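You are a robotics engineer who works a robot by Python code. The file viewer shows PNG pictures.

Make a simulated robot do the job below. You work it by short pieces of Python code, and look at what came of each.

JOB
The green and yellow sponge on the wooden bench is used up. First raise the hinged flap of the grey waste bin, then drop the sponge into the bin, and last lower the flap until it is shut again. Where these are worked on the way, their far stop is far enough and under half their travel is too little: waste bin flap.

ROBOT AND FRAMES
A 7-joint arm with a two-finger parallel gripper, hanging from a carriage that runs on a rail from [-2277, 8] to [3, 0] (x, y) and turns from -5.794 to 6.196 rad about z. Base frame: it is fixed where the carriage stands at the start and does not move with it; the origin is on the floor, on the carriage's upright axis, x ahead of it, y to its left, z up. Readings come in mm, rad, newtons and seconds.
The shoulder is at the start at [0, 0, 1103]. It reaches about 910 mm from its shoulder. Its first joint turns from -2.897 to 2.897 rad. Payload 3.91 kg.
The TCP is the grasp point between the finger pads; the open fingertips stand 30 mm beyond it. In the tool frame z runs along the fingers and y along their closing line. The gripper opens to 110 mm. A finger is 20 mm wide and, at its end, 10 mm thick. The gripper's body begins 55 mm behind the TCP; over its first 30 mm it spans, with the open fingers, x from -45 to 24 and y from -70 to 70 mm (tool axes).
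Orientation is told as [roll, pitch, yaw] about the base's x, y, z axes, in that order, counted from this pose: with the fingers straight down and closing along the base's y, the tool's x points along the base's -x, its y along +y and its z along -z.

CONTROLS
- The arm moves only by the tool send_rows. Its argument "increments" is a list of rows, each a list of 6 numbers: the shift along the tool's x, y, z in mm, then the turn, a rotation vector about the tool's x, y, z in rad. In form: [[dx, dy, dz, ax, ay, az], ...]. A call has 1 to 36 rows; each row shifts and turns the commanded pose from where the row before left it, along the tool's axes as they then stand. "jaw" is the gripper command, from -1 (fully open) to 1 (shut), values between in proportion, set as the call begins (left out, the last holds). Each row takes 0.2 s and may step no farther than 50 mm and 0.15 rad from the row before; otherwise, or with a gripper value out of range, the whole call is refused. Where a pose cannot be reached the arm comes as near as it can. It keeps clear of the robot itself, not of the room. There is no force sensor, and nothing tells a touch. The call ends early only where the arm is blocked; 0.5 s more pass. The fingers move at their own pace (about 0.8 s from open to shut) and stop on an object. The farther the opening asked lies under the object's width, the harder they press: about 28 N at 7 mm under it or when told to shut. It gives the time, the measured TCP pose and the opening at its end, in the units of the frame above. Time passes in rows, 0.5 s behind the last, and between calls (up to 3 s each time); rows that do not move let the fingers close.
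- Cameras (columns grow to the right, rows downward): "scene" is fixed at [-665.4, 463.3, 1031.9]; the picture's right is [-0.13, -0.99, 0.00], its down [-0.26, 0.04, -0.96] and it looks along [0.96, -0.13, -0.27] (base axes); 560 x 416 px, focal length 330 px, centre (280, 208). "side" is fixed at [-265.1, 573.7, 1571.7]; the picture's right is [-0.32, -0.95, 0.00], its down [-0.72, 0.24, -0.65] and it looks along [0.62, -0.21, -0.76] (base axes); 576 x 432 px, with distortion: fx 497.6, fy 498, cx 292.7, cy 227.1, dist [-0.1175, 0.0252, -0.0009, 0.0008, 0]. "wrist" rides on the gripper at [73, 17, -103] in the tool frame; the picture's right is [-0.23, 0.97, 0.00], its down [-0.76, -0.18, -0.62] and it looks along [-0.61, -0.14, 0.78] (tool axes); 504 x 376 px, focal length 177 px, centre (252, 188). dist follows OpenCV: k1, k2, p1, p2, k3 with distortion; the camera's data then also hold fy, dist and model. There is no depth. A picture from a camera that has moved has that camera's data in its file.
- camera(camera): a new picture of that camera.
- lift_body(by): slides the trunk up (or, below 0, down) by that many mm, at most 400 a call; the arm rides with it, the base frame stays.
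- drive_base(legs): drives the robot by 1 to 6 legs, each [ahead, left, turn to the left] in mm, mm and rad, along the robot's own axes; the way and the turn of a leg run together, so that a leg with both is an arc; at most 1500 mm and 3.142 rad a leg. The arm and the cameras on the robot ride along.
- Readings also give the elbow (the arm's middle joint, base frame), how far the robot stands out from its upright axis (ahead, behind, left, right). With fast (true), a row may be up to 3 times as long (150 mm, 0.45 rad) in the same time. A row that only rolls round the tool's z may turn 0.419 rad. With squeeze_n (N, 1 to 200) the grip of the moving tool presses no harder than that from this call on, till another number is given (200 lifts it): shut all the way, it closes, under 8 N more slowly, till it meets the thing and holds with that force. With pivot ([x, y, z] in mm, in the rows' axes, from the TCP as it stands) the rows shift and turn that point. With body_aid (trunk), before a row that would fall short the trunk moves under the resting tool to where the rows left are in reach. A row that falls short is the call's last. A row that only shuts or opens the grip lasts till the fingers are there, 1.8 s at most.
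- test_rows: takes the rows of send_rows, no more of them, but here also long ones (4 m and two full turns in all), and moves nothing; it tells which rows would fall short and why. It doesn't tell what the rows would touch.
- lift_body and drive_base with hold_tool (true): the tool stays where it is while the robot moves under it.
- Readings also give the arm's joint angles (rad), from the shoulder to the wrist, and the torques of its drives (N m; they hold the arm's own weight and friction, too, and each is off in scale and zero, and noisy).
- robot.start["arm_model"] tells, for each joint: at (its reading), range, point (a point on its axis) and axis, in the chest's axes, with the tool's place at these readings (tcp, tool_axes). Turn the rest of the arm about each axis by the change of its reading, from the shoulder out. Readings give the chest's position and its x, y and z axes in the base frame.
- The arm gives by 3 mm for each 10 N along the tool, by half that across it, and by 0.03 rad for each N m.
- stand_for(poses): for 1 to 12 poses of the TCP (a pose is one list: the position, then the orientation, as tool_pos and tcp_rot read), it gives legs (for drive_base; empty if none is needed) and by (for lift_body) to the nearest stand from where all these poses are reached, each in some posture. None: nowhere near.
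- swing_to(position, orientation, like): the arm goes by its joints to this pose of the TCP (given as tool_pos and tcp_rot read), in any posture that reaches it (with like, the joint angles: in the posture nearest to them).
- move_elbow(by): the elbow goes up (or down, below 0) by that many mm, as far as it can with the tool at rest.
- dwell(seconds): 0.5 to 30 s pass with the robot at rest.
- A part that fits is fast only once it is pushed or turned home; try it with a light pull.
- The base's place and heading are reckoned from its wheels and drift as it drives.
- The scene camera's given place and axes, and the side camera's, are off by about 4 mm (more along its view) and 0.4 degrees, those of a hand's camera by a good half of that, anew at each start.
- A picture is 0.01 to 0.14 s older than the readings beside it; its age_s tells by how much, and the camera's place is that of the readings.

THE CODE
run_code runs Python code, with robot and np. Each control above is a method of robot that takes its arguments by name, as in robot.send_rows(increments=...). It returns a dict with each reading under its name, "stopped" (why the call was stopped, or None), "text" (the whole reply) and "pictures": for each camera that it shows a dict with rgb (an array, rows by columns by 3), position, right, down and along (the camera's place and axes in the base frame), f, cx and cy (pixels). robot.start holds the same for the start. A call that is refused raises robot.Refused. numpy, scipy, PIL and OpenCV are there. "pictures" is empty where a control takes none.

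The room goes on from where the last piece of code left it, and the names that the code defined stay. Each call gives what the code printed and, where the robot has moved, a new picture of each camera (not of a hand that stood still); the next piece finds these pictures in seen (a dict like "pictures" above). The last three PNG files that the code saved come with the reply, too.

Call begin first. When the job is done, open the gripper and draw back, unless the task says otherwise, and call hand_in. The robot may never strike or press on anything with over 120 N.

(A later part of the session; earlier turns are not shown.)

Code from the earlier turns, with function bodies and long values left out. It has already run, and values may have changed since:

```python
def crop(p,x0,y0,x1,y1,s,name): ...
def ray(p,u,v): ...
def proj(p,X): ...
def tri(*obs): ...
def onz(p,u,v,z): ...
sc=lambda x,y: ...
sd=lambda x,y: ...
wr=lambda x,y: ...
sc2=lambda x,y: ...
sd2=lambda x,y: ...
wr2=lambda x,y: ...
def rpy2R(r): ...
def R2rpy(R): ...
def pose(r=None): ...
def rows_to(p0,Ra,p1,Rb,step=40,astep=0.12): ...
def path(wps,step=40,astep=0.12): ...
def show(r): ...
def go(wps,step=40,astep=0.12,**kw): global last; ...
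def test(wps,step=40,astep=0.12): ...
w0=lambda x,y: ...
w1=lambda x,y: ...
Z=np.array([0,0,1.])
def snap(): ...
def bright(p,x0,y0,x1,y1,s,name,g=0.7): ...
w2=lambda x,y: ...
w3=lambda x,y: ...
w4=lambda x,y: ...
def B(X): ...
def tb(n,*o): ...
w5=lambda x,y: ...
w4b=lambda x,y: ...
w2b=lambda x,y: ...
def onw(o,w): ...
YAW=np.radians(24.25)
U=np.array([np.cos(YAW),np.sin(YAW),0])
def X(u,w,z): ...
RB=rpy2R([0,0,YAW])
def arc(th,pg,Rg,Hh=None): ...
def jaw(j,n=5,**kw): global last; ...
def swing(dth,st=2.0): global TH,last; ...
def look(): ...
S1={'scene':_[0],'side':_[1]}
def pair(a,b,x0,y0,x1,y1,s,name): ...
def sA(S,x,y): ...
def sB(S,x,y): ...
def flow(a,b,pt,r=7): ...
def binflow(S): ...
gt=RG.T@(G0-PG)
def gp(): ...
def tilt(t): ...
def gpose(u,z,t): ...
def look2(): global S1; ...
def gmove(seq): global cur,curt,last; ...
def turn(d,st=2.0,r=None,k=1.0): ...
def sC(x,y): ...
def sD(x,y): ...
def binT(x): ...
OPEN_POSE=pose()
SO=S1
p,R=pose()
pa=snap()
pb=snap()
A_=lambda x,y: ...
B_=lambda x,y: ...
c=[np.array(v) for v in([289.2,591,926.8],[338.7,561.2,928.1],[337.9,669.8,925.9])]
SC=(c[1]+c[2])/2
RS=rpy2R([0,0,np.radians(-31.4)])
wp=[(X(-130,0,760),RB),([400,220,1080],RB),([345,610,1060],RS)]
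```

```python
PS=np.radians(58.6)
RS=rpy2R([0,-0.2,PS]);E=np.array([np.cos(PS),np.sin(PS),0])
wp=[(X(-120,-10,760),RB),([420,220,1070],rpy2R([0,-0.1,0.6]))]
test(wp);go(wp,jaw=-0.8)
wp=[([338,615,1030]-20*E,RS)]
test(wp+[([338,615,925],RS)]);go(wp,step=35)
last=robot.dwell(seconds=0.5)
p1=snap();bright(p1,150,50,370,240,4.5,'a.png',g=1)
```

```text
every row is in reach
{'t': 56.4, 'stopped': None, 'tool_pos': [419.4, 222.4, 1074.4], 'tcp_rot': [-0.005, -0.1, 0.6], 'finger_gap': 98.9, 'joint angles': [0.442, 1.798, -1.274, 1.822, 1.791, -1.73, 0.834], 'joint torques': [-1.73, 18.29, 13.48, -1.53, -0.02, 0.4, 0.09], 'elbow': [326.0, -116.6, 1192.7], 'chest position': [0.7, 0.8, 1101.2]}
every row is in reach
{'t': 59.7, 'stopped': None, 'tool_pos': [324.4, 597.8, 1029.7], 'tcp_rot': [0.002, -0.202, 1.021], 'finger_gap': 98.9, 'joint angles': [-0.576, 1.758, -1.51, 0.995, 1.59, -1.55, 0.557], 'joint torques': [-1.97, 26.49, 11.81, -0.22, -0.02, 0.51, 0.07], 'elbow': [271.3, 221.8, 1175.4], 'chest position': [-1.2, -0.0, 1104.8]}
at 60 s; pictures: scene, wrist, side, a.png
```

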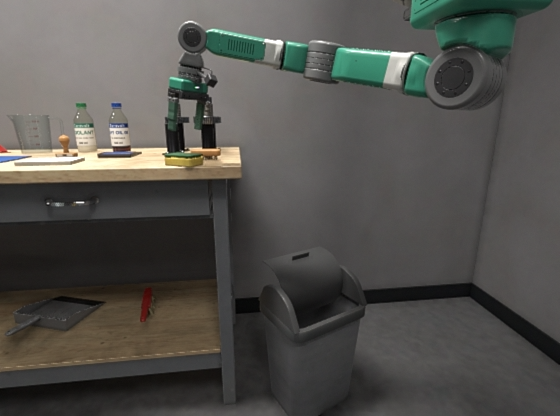

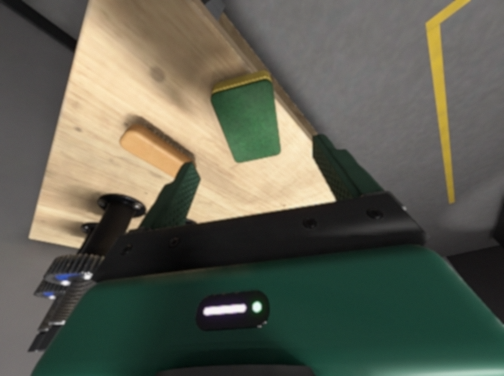

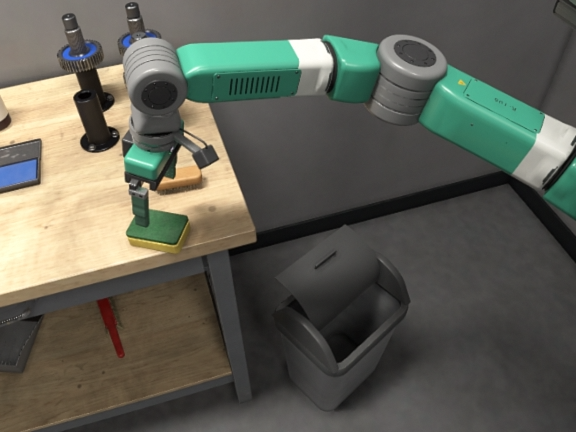

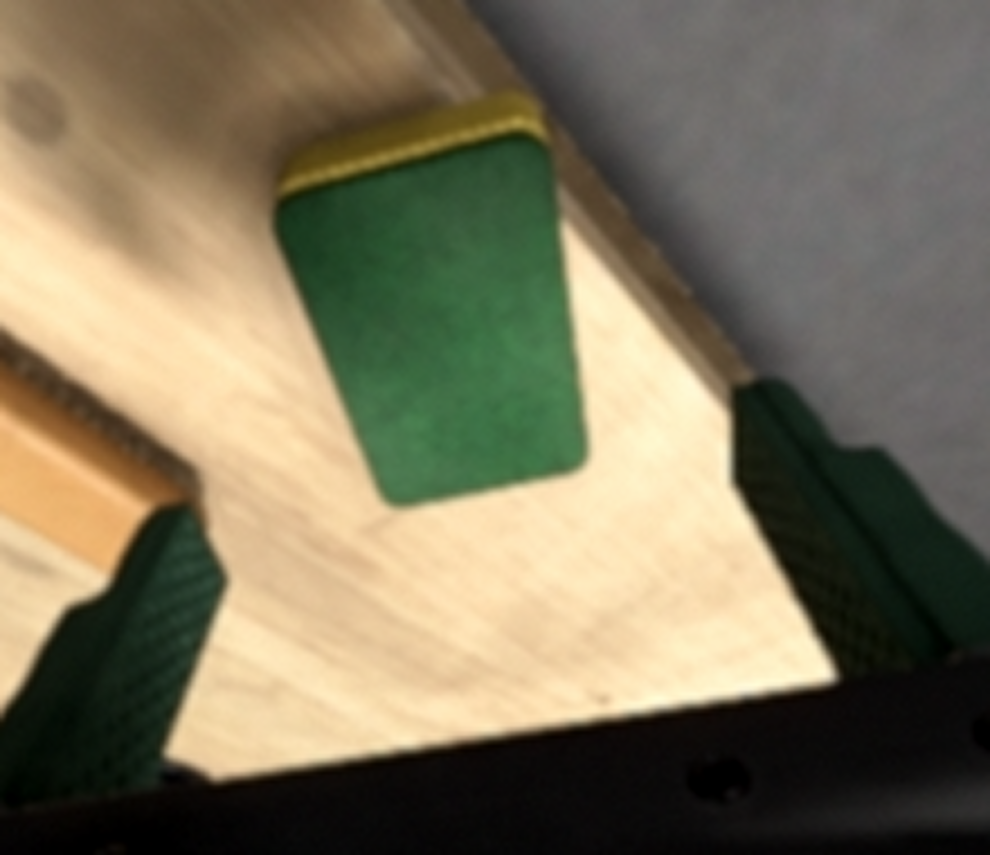

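```python
Q1=lambda x,y:(p1,150+(x+.5)/4.5-.5,50+(y+.5)/4.5-.5)
print(tri(Q1(540,140),wr2(525,200)),tri(Q1(280,212),wr2(432,368)),tri(Q1(585,462),wr2(785,295)))
print('knot',tri(Q1(35,110),wr2(287,432)),tri(Q1(35,110),wr2(287,432),sd2(613,353)))
for z in(927,932):
    cs=np.array([onz(*Q1(*q),z) for q in[(548,127),(268,205),(388,512),(591,466)]])
    print(z,cs.mean(0),[np.linalg.norm(cs[i]-cs[(i+1)%4]).round(1) for i in range(4)],np.degrees(np.arctan2(*((cs[2]+cs[3]-cs[0]-cs[1])[1::-1]))))
print('brush',onz(*Q1(195,480),900),onz(*Q1(0,335),900))
```

```text
(array([290.1, 591.3, 919.9]), [1.5, 1.5]) (array([347.1, 562.1, 910.2]), [0.7, 0.7]) (array([335.5, 665.9, 927.3]), [0.6, 0.6])
knot (array([380.7, 509.9, 882.4]), [0.4, 0.4]) (array([370.6, 512.7, 901.4]), [1.9, 3.7, 4.9])
927 [338.525 613.275 927.   ] [np.float64(63.4), np.float64(94.5), np.float64(63.8), np.float64(93.4)] 58.17880539843253
932 [336.55 611.   932.  ] [np.float64(61.8), np.float64(91.9), np.float64(62.2), np.float64(91.0)] 58.18724041188997
brush [442.8 595.9 900. ] [434.3 528.2 900. ]
at 60 s; pictures: none, as the robot has not moved
```

```python
PS=np.radians(58.2);RS=rpy2R([0,-0.2,PS]);E=np.array([np.cos(PS),np.sin(PS),0])
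SG=np.array([338,613.3,933.])-4*E
go([(SG-RS[:,2]*45,RS)],step=20,jaw=-0.65)
go([(SG,RS)],step=10)
last=robot.dwell(seconds=0.5);print(pose()[0]-SG)
p2=snap();bright(p2,130,50,390,250,3.8,'a.png',g=1)
s=robot.camera(camera='scene')['pictures']['scene'];crop(s,140,100,250,190,8,'b.png')
```

```text
{'t': 61.2, 'stopped': None, 'tool_pos': [331.5, 601.5, 975.6], 'tcp_rot': [0.004, -0.202, 1.021], 'finger_gap': 90.3, 'joint angles': [-0.572, 1.674, -1.529, 1.005, 1.531, -1.489, 0.56], 'joint torques': [-2.47, 26.71, 11.78, -0.38, -0.08, 0.49, 0.07], 'elbow': [278.7, 221.7, 1143.0], 'chest position': [-1.3, 0.1, 1104.8]}
{'t': 62.8, 'stopped': None, 'tool_pos': [336.7, 610.6, 933.5], 'tcp_rot': [-0.009, -0.198, 1.013], 'finger_gap': 90.3, 'joint angles': [-0.609, 1.593, -1.55, 0.942, 1.468, -1.436, 0.543], 'joint torques': [-1.5, 27.91, 11.92, 0.51, -0.07, 0.38, 0.07], 'elbow': [271.2, 235.4, 1122.0], 'chest position': [-0.9, -0.2, 1114.4]}
[0.90782318 0.69957077 0.6       ]
at 63 s; pictures: scene, wrist, side, a.png, b.png
```

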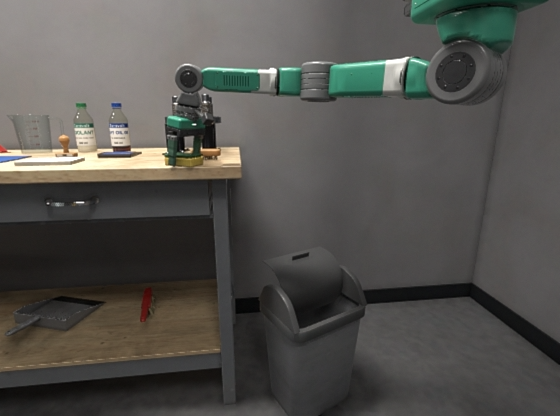

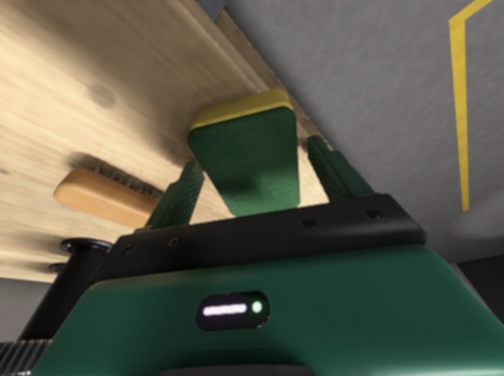

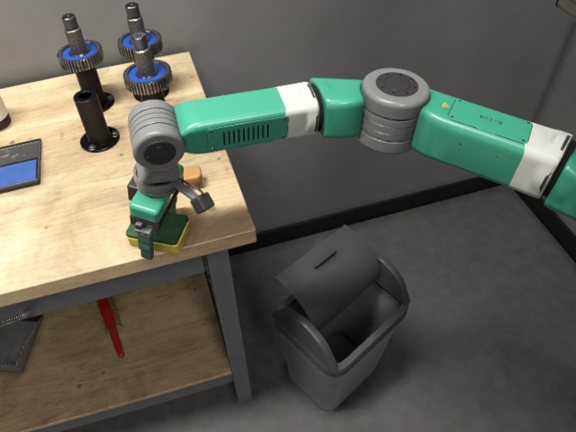

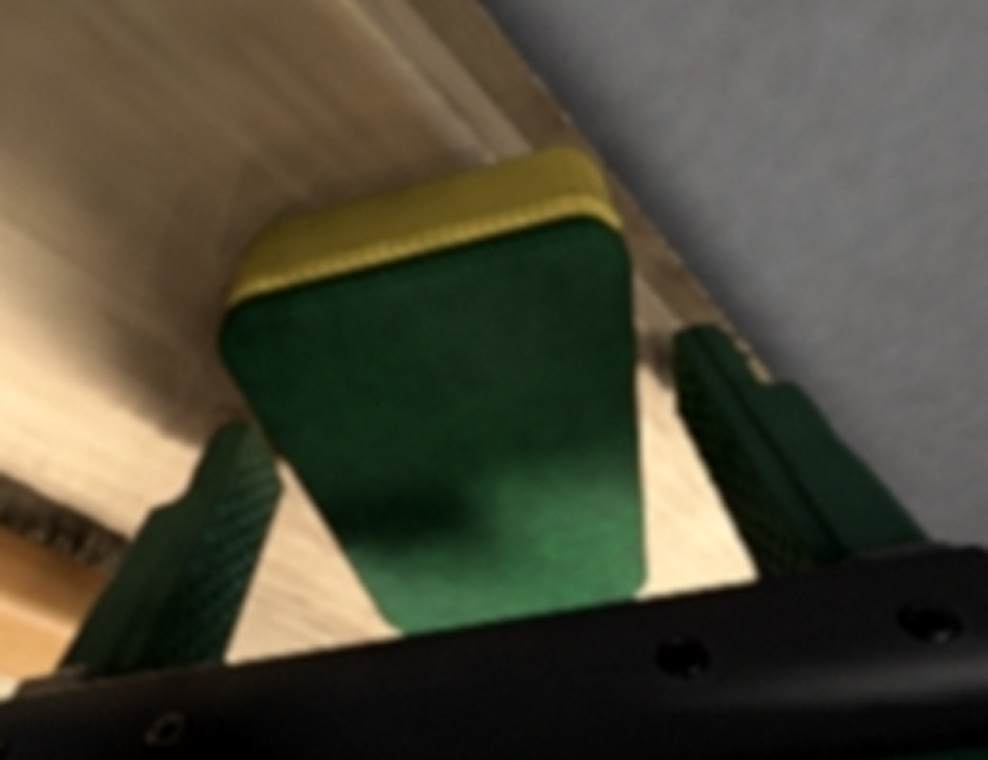

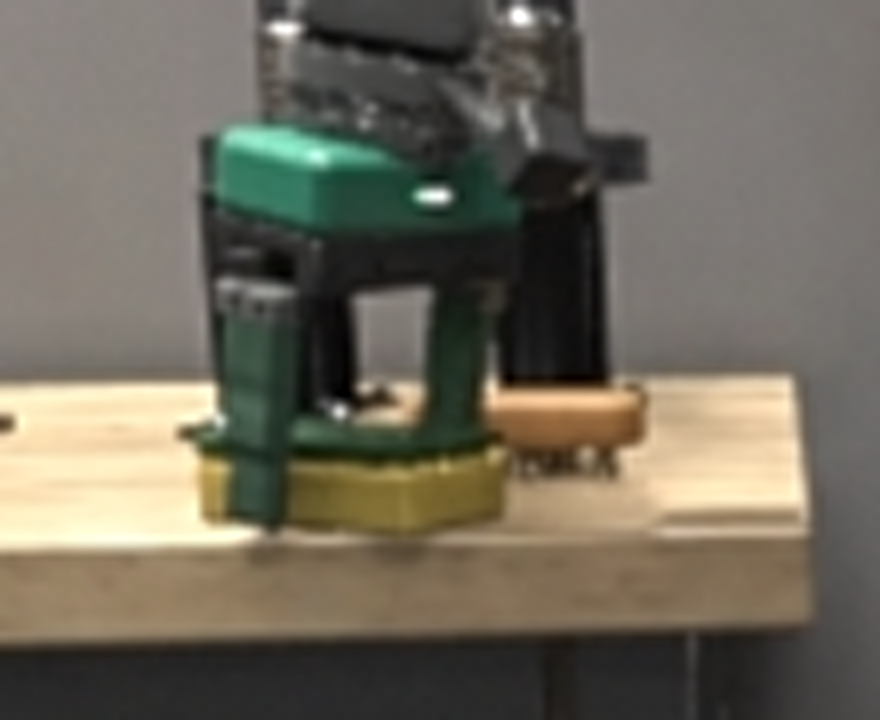

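```python
go([(pose()[0]+2*Z,None)])
jaw(1,7,squeeze_n=12)
go([(pose()[0]+70*Z-25*E,None)],step=15)
p3=snap();bright(p3,130,50,390,250,3.8,'a.png',g=1)
s=robot.camera(camera='scene')['pictures']['scene'];crop(s,140,90,250,180,8,'b.png')
```

```text
{'t': 63.8, 'stopped': None, 'tool_pos': [337.2, 610.6, 935.0], 'tcp_rot': [-0.009, -0.198, 1.013], 'finger_gap': 90.3, 'joint angles': [-0.609, 1.595, -1.546, 0.942, 1.468, -1.44, 0.543], 'joint torques': [-2.54, 27.9, 11.84, -0.29, 0.02, 0.31, 0.04], 'elbow': [272.2, 234.7, 1121.2], 'chest position': [-1.0, -0.2, 1114.4]}
{'t': 68.2, 'stopped': None, 'tool_pos': [336.0, 610.7, 935.9], 'tcp_rot': [-0.008, -0.196, 1.016], 'finger_gap': 41.0, 'joint angles': [-0.611, 1.595, -1.545, 0.939, 1.466, -1.442, 0.541], 'joint torques': [-2.7, 27.27, 11.35, 0.1, 0.04, 0.33, 0.07], 'elbow': [267.7, 234.6, 1127.5], 'chest position': [-0.9, -0.1, 1114.4]}
{'t': 69.7, 'stopped': None, 'tool_pos': [325.6, 586.4, 1006.2], 'tcp_rot': [-0.006, -0.201, 1.012], 'finger_gap': 35.8, 'joint angles': [-0.529, 1.676, -1.463, 1.094, 1.496, -1.552, 0.611], 'joint torques': [-2.42, 25.64, 11.7, 0.21, -0.06, 0.45, 0.03], 'elbow': [287.0, 211.4, 1156.1], 'chest position': [-1.0, -0.2, 1114.3]}
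at 70 s; pictures: scene, wrist, side, a.png, b.png
```

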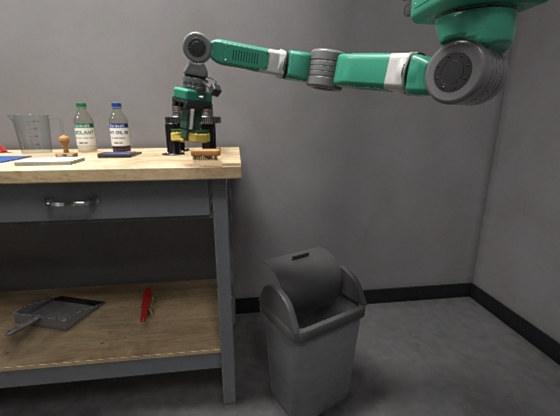

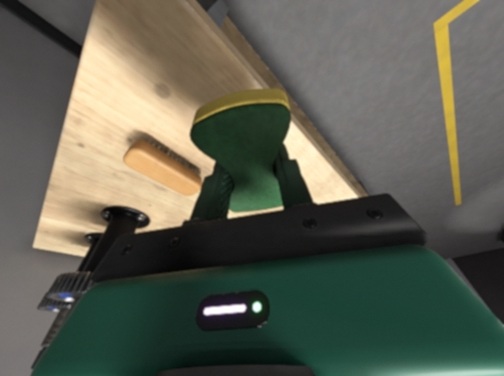

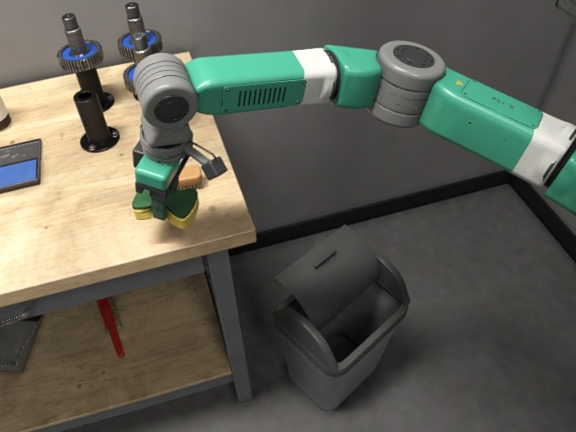

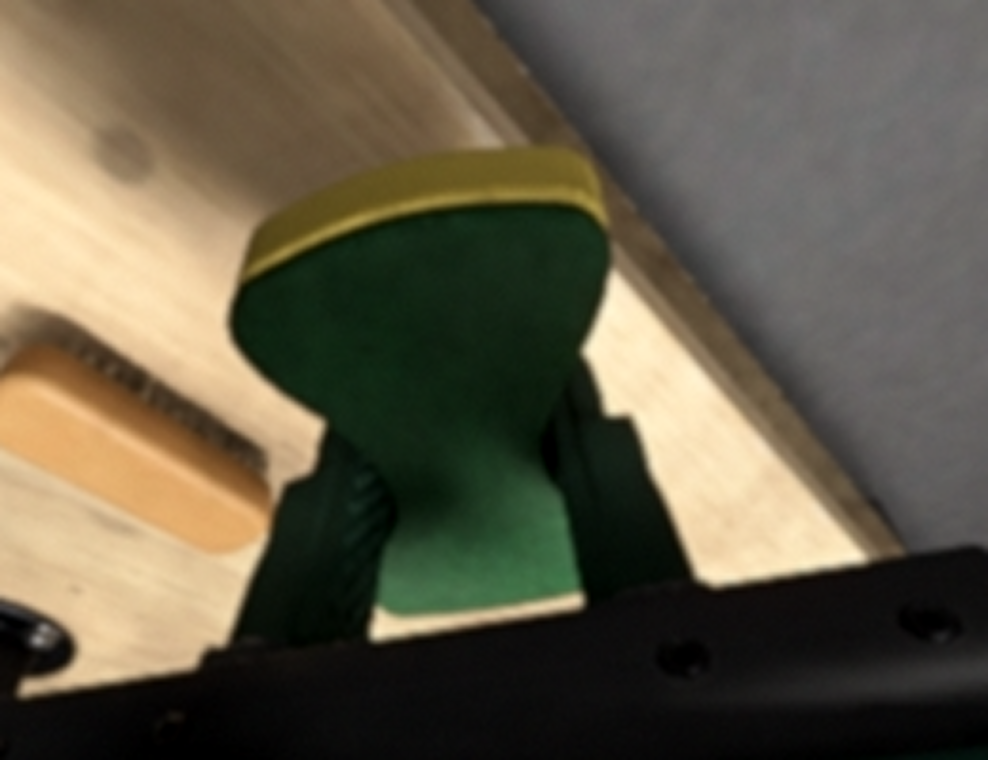

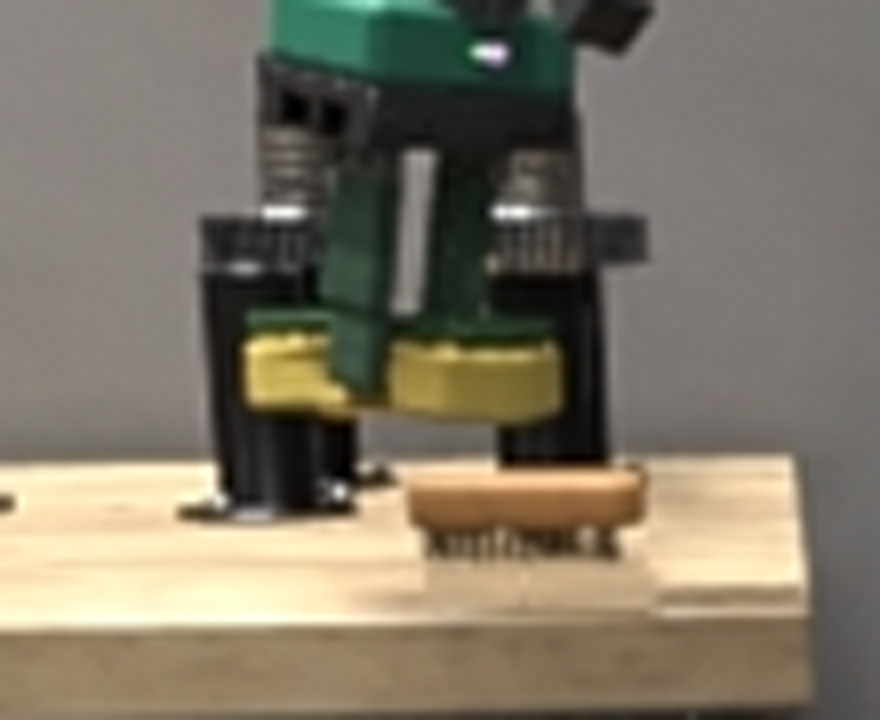

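```python
RD=rpy2R([0,-0.15,YAW+np.pi/2])
wp=[([340,480,1050],rpy2R([0,-0.2,1.1])),([420,220,1030],rpy2R([0,-0.15,1.5])),(X(-100,0,780),RD),(X(-150,0,620),RD)]
test(wp+[(X(-150,0,450),RD)],step=49)
go(wp,step=30)
last=robot.dwell(seconds=0.5);print(B(pose()[0]))
p4=snap();bright(p4,100,0,420,250,3,'a.png')
```

```text
every row is in reach
{'t': 76.1, 'stopped': None, 'tool_pos': [310.4, 188.0, 618.9], 'tcp_rot': [0.004, -0.149, 1.996], 'finger_gap': 34.9, 'joint angles': [0.688, 1.047, -2.054, 1.925, 0.984, -1.241, -0.579], 'joint torques': [-1.68, 14.23, 11.17, 3.92, 0.23, 0.39, 0.1], 'elbow': [252.5, -165.1, 913.4], 'chest position': [-0.1, 0.3, 1108.1]}
[-150.6    1.5  619.1]
at 77 s; pictures: scene, wrist, side, a.png
```

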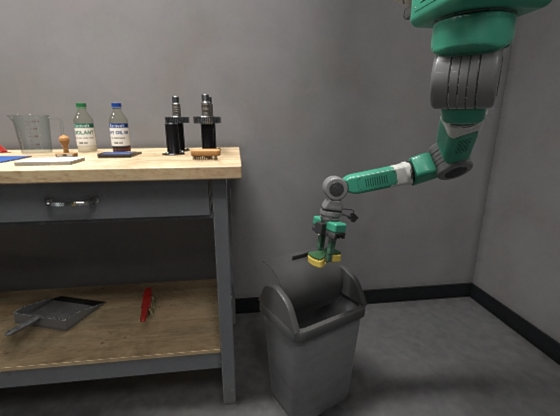

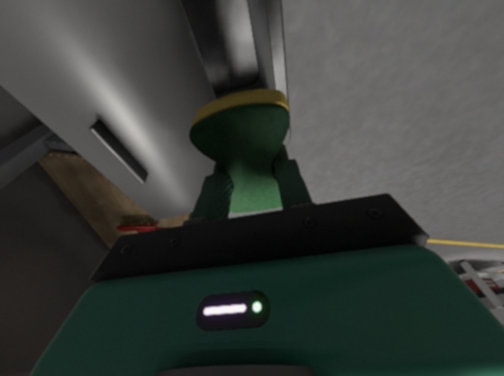

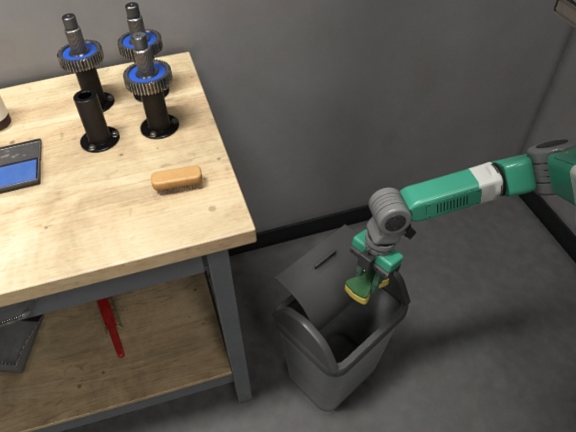

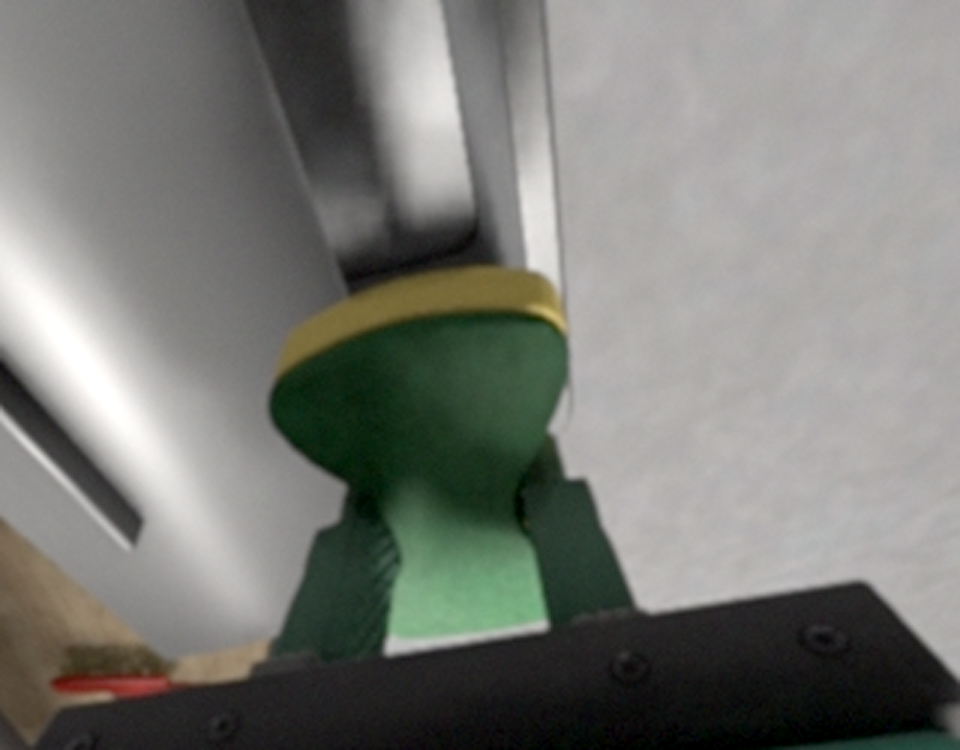

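```python
Q4=lambda x,y:(p4,100+(x+.5)/3-.5,0+(y+.5)/3-.5)
for q in[(505,50),(522,240)]: print('rim in',B(onz(*Q4(*q),388)))
for q in[(245,5),(343,275)]: print('flap',B(onz(*Q4(*q),420)))
go([(X(-151,0,480),RD)],step=15)
last=robot.dwell(seconds=0.5);print(B(pose()[0]))
p5=snap();bright(p5,100,0,420,250,3,'a.png')
a=robot.camera(camera='scene')['pictures']['scene'];b=robot.camera(camera='side')['pictures']['side']
bright(a,245,220,385,370,6,'b.png');bright(b,265,215,435,400,5,'c.png')
```

```text
rim in [-194.8  -63.4  388. ]
rim in [-192.2   11.7  388. ]
flap [-98.9 -99.2 420. ]
flap [-99.7  -3.2 420. ]
{'t': 79.0, 'stopped': None, 'tool_pos': [309.0, 187.5, 480.7], 'tcp_rot': [-0.006, -0.153, 1.993], 'finger_gap': 34.9, 'joint angles': [0.623, 0.864, -2.162, 1.543, 0.885, -0.991, -0.705], 'joint torques': [-3.04, 12.84, 9.66, 4.15, 0.28, 0.46, 0.05], 'elbow': [228.9, -123.8, 857.2], 'chest position': [0.0, 0.0, 1105.0]}
[-152.2    2.1  480.6]
at 80 s; pictures: scene, wrist, side, a.png, b.png, c.png
```

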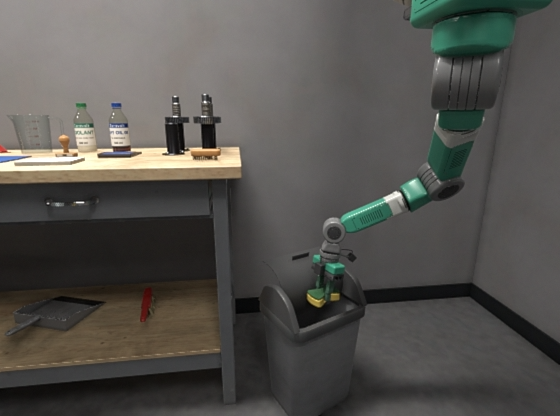

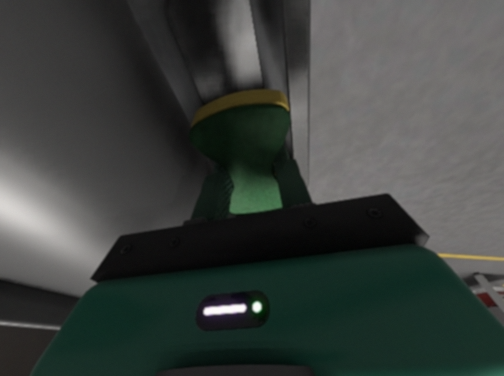

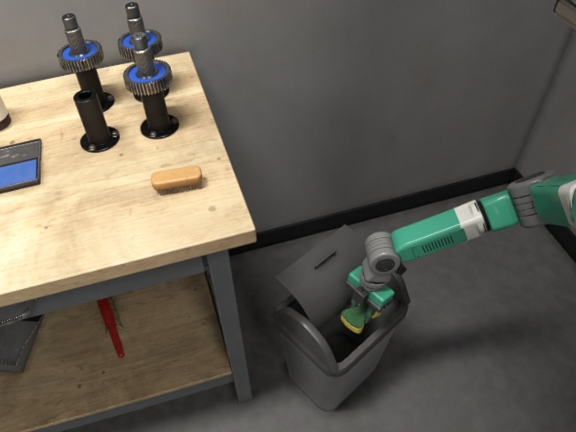

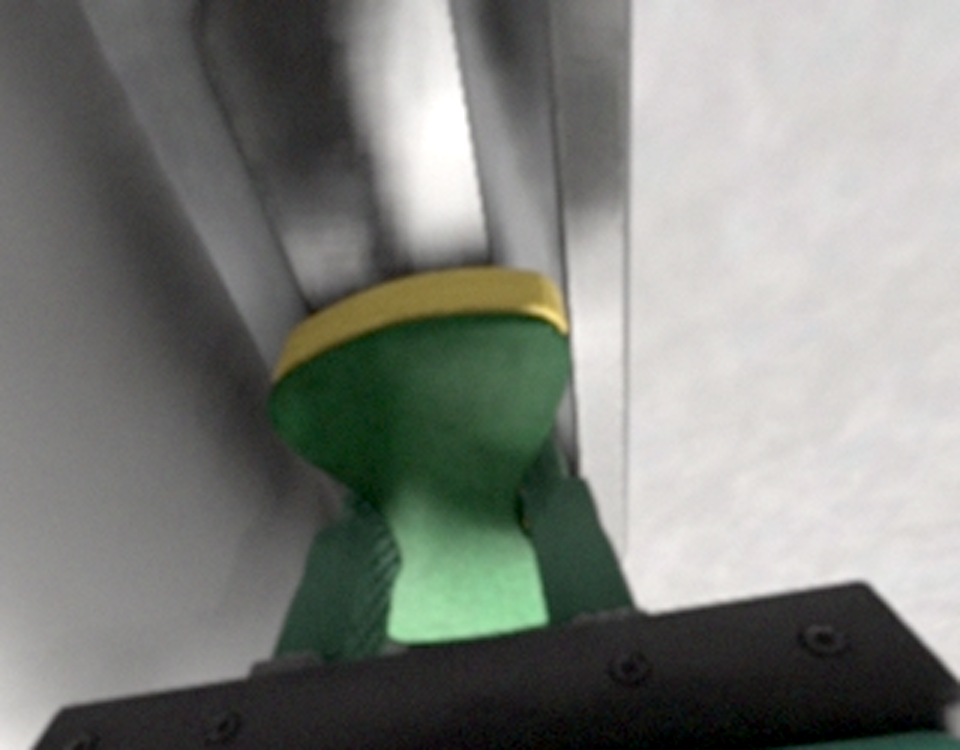

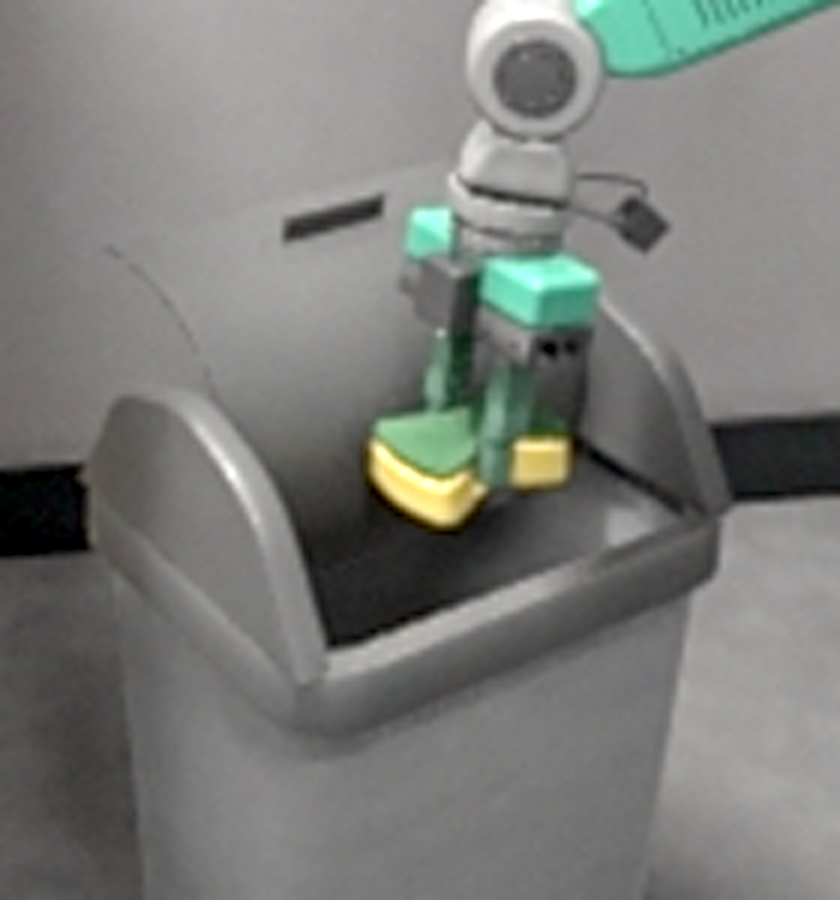

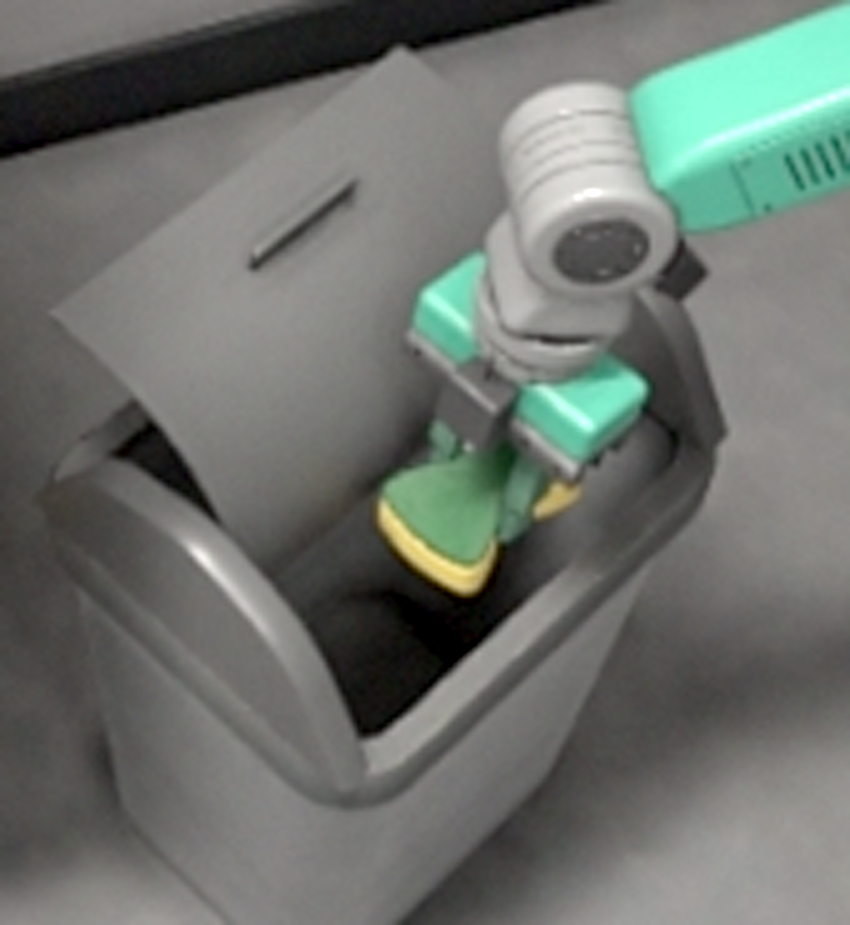

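```python
go([(pose()[0]+2*U-5*Z,None)])
jaw(-0.31,6)
last=robot.dwell(seconds=1.0)
p6=snap();bright(p6,100,0,420,250,3,'a.png')
b=robot.camera(camera='side')['pictures']['side'];bright(b,265,215,435,400,5,'c.png')
```

```text
{'t': 80.2, 'stopped': None, 'tool_pos': [314.1, 187.9, 477.5], 'tcp_rot': [-0.003, -0.152, 1.993], 'finger_gap': 34.9, 'joint angles': [0.614, 0.859, -2.155, 1.52, 0.894, -0.983, -0.719], 'joint torques': [-1.68, 13.54, 9.23, 4.57, 0.16, 0.36, 0.07], 'elbow': [229.5, -121.9, 856.7], 'chest position': [0.0, 0.0, 1105.0]}
{'t': 82.0, 'stopped': None, 'tool_pos': [313.8, 187.6, 475.3], 'tcp_rot': [-0.003, -0.152, 1.993], 'finger_gap': 71.8, 'joint angles': [0.613, 0.857, -2.155, 1.517, 0.892, -0.981, -0.719], 'joint torques': [-2.21, 13.04, 9.14, 3.94, 0.22, 0.4, 0.06], 'elbow': [228.3, -123.3, 858.4], 'chest position': [-0.1, 0.0, 1105.0]}
at 83 s; pictures: scene, wrist, side, a.png, c.png
```

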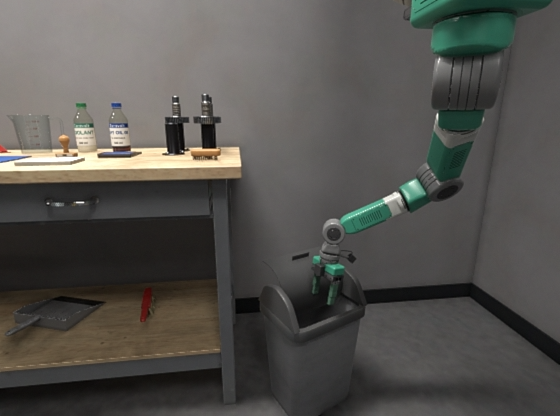

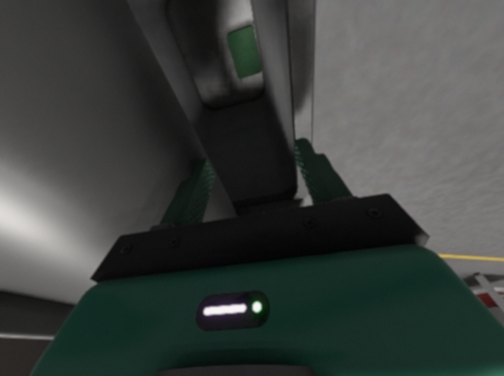

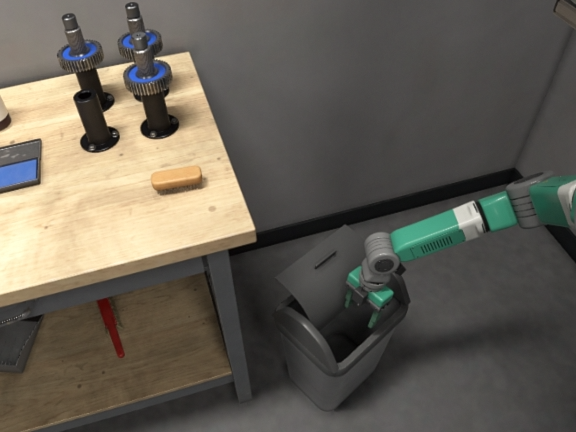

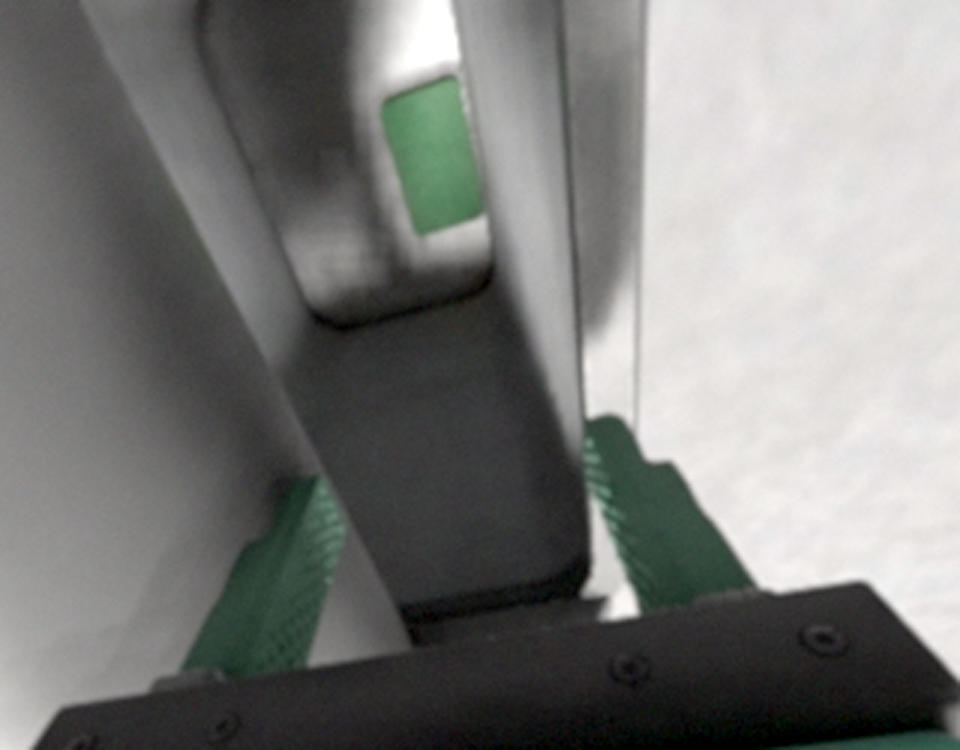

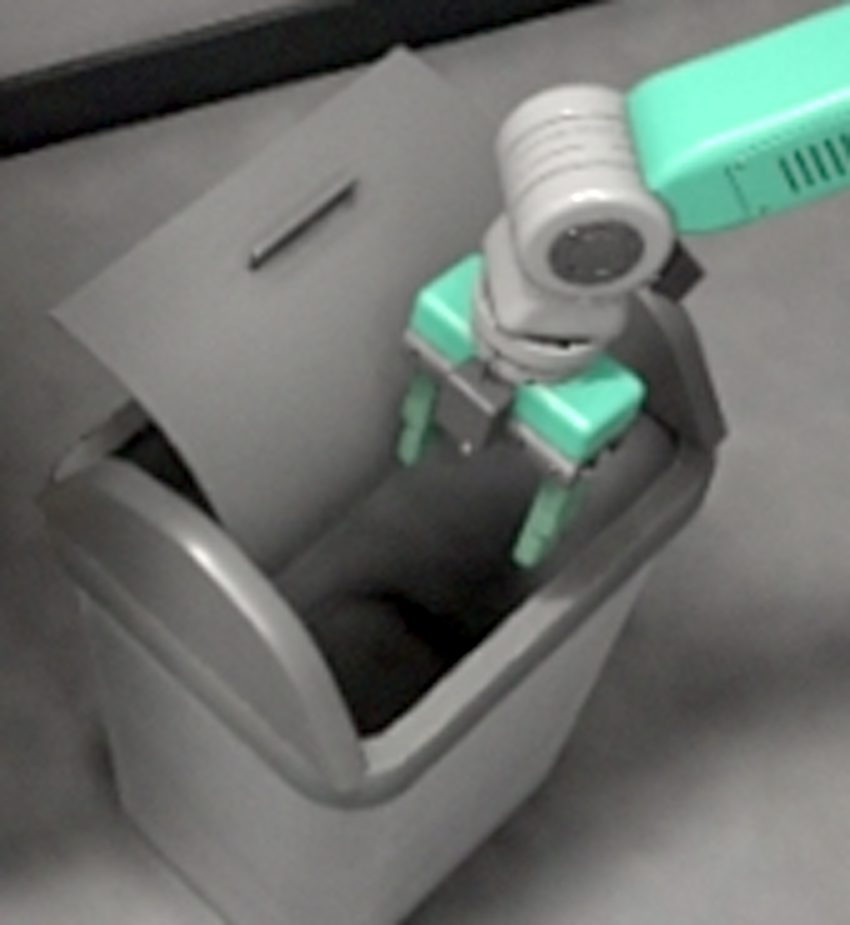

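```python
go([(X(-158,0,520),RD),(X(-158,0,660),RD)],step=25)
RO=tilt(55.5)
po=X(-16.0,-1.2,551.5)-RO@gt
print(po,OPEN_POSE[0])
wp=[(X(-140,0,680),RB),(po-RO[:,2]*70+15*Z,RO),(po-RO[:,2]*25,RO)]
test(wp);go(wp,step=20,astep=0.13,jaw=-0.8)
last=robot.dwell(seconds=0.5);print(gp())
p7=snap();bright(p7,150,80,370,240,4.5,'a.png')
```

```text
{'t': 85.1, 'stopped': None, 'tool_pos': [304.2, 183.3, 658.8], 'tcp_rot': [0.002, -0.15, 1.996], 'finger_gap': 71.8, 'joint angles': [0.716, 1.1, -2.018, 2.039, 1.025, -1.304, -0.536], 'joint torques': [-1.84, 14.03, 11.17, 4.47, 0.07, 0.38, 0.08], 'elbow': [253.6, -177.6, 929.5], 'chest position': [-0.0, -0.5, 1107.1]}
[420.88706461 234.59617192 567.80535408] [420.7 234.1 568.7]
every row is in reach
{'t': 90.5, 'stopped': None, 'tool_pos': [400.1, 227.0, 586.8], 'tcp_rot': [-0.004, -0.966, 0.425], 'finger_gap': 98.8, 'joint angles': [1.044, 0.618, -2.267, 1.773, -0.461, -0.833, 1.267], 'joint torques': [-2.91, 6.21, 7.86, 6.17, -0.6, 0.58, 0.08], 'elbow': [118.3, -148.8, 803.3], 'chest position': [-0.1, -0.9, 1107.4]}
[-37.9   0.7 570.6]
at 91 s; pictures: scene, wrist, side, a.png
```

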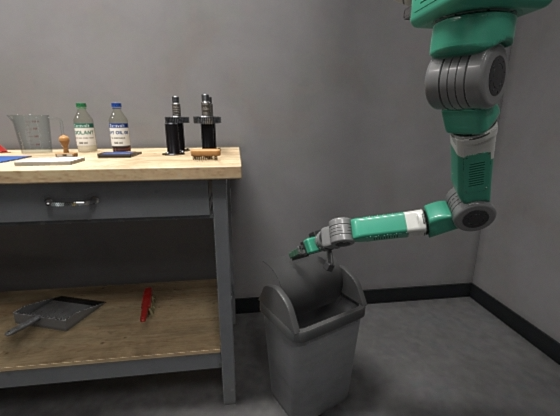

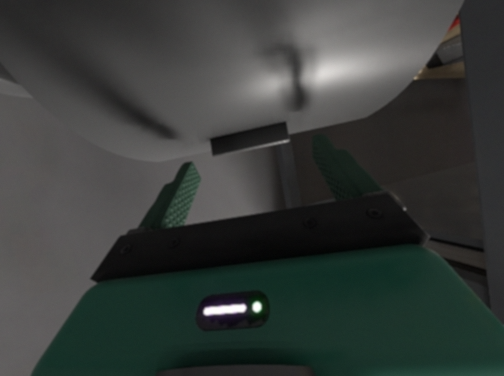

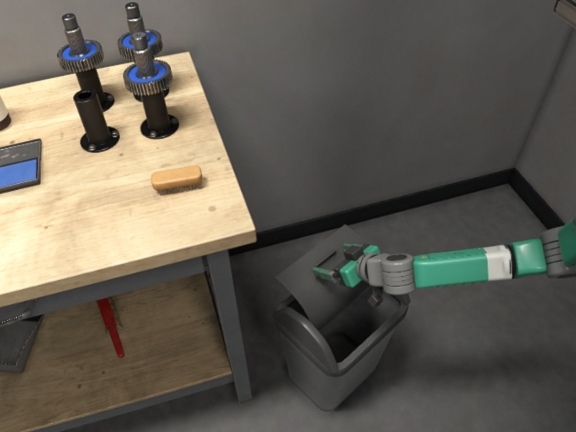

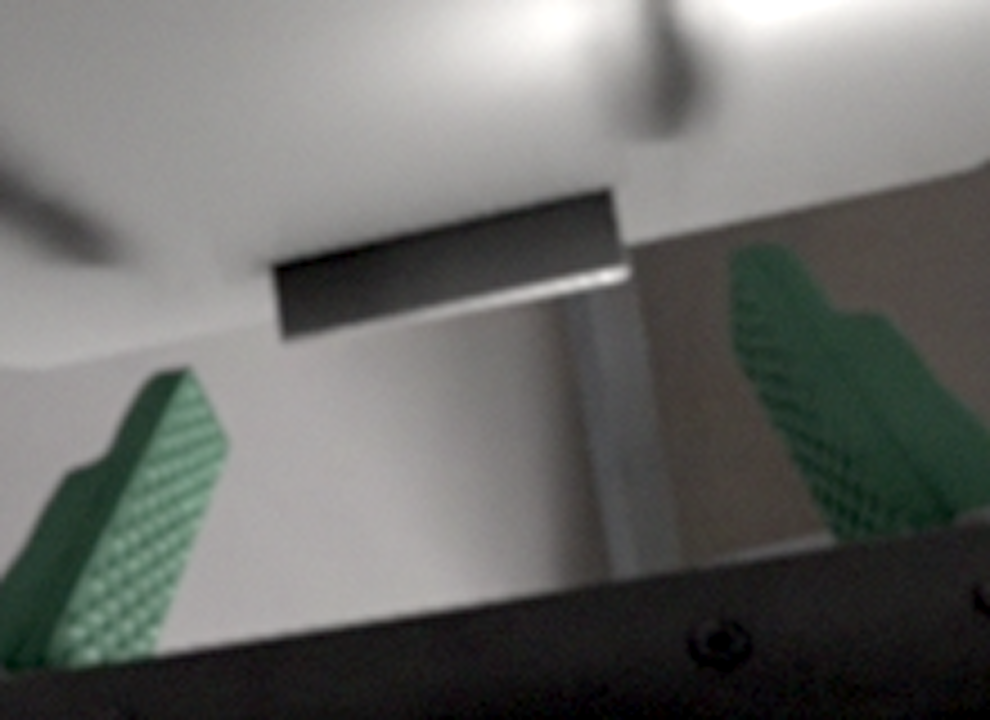

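```python
go([(po-RO[:,2]*1,RO)],step=8)
last=robot.dwell(seconds=0.5);print(gp())
S0=SO
look2()
```

```text
{'t': 92.2, 'stopped': None, 'tool_pos': [420.9, 233.5, 567.3], 'tcp_rot': [0.008, -0.97, 0.421], 'finger_gap': 98.8, 'joint angles': [0.97, 0.592, -2.189, 1.663, -0.464, -0.757, 1.281], 'joint torques': [-1.7, 7.71, 7.59, 6.46, -0.48, 0.53, 0.06], 'elbow': [126.2, -130.1, 800.2], 'chest position': [-0.0, -0.7, 1106.8]}
[-16.4  -2.4 550.9]
side [[-0.05, 0.02], [-0.02, -0.02], [-0.04, -0.12], [-0.06, -0.03]]
scene [[0.05, -0.02], [-0.01, -0.03], [-0.01, 0.06], [-0.02, 0.02]]
at 93 s; pictures: scene, wrist, side, c.png, a.png, b.png
```

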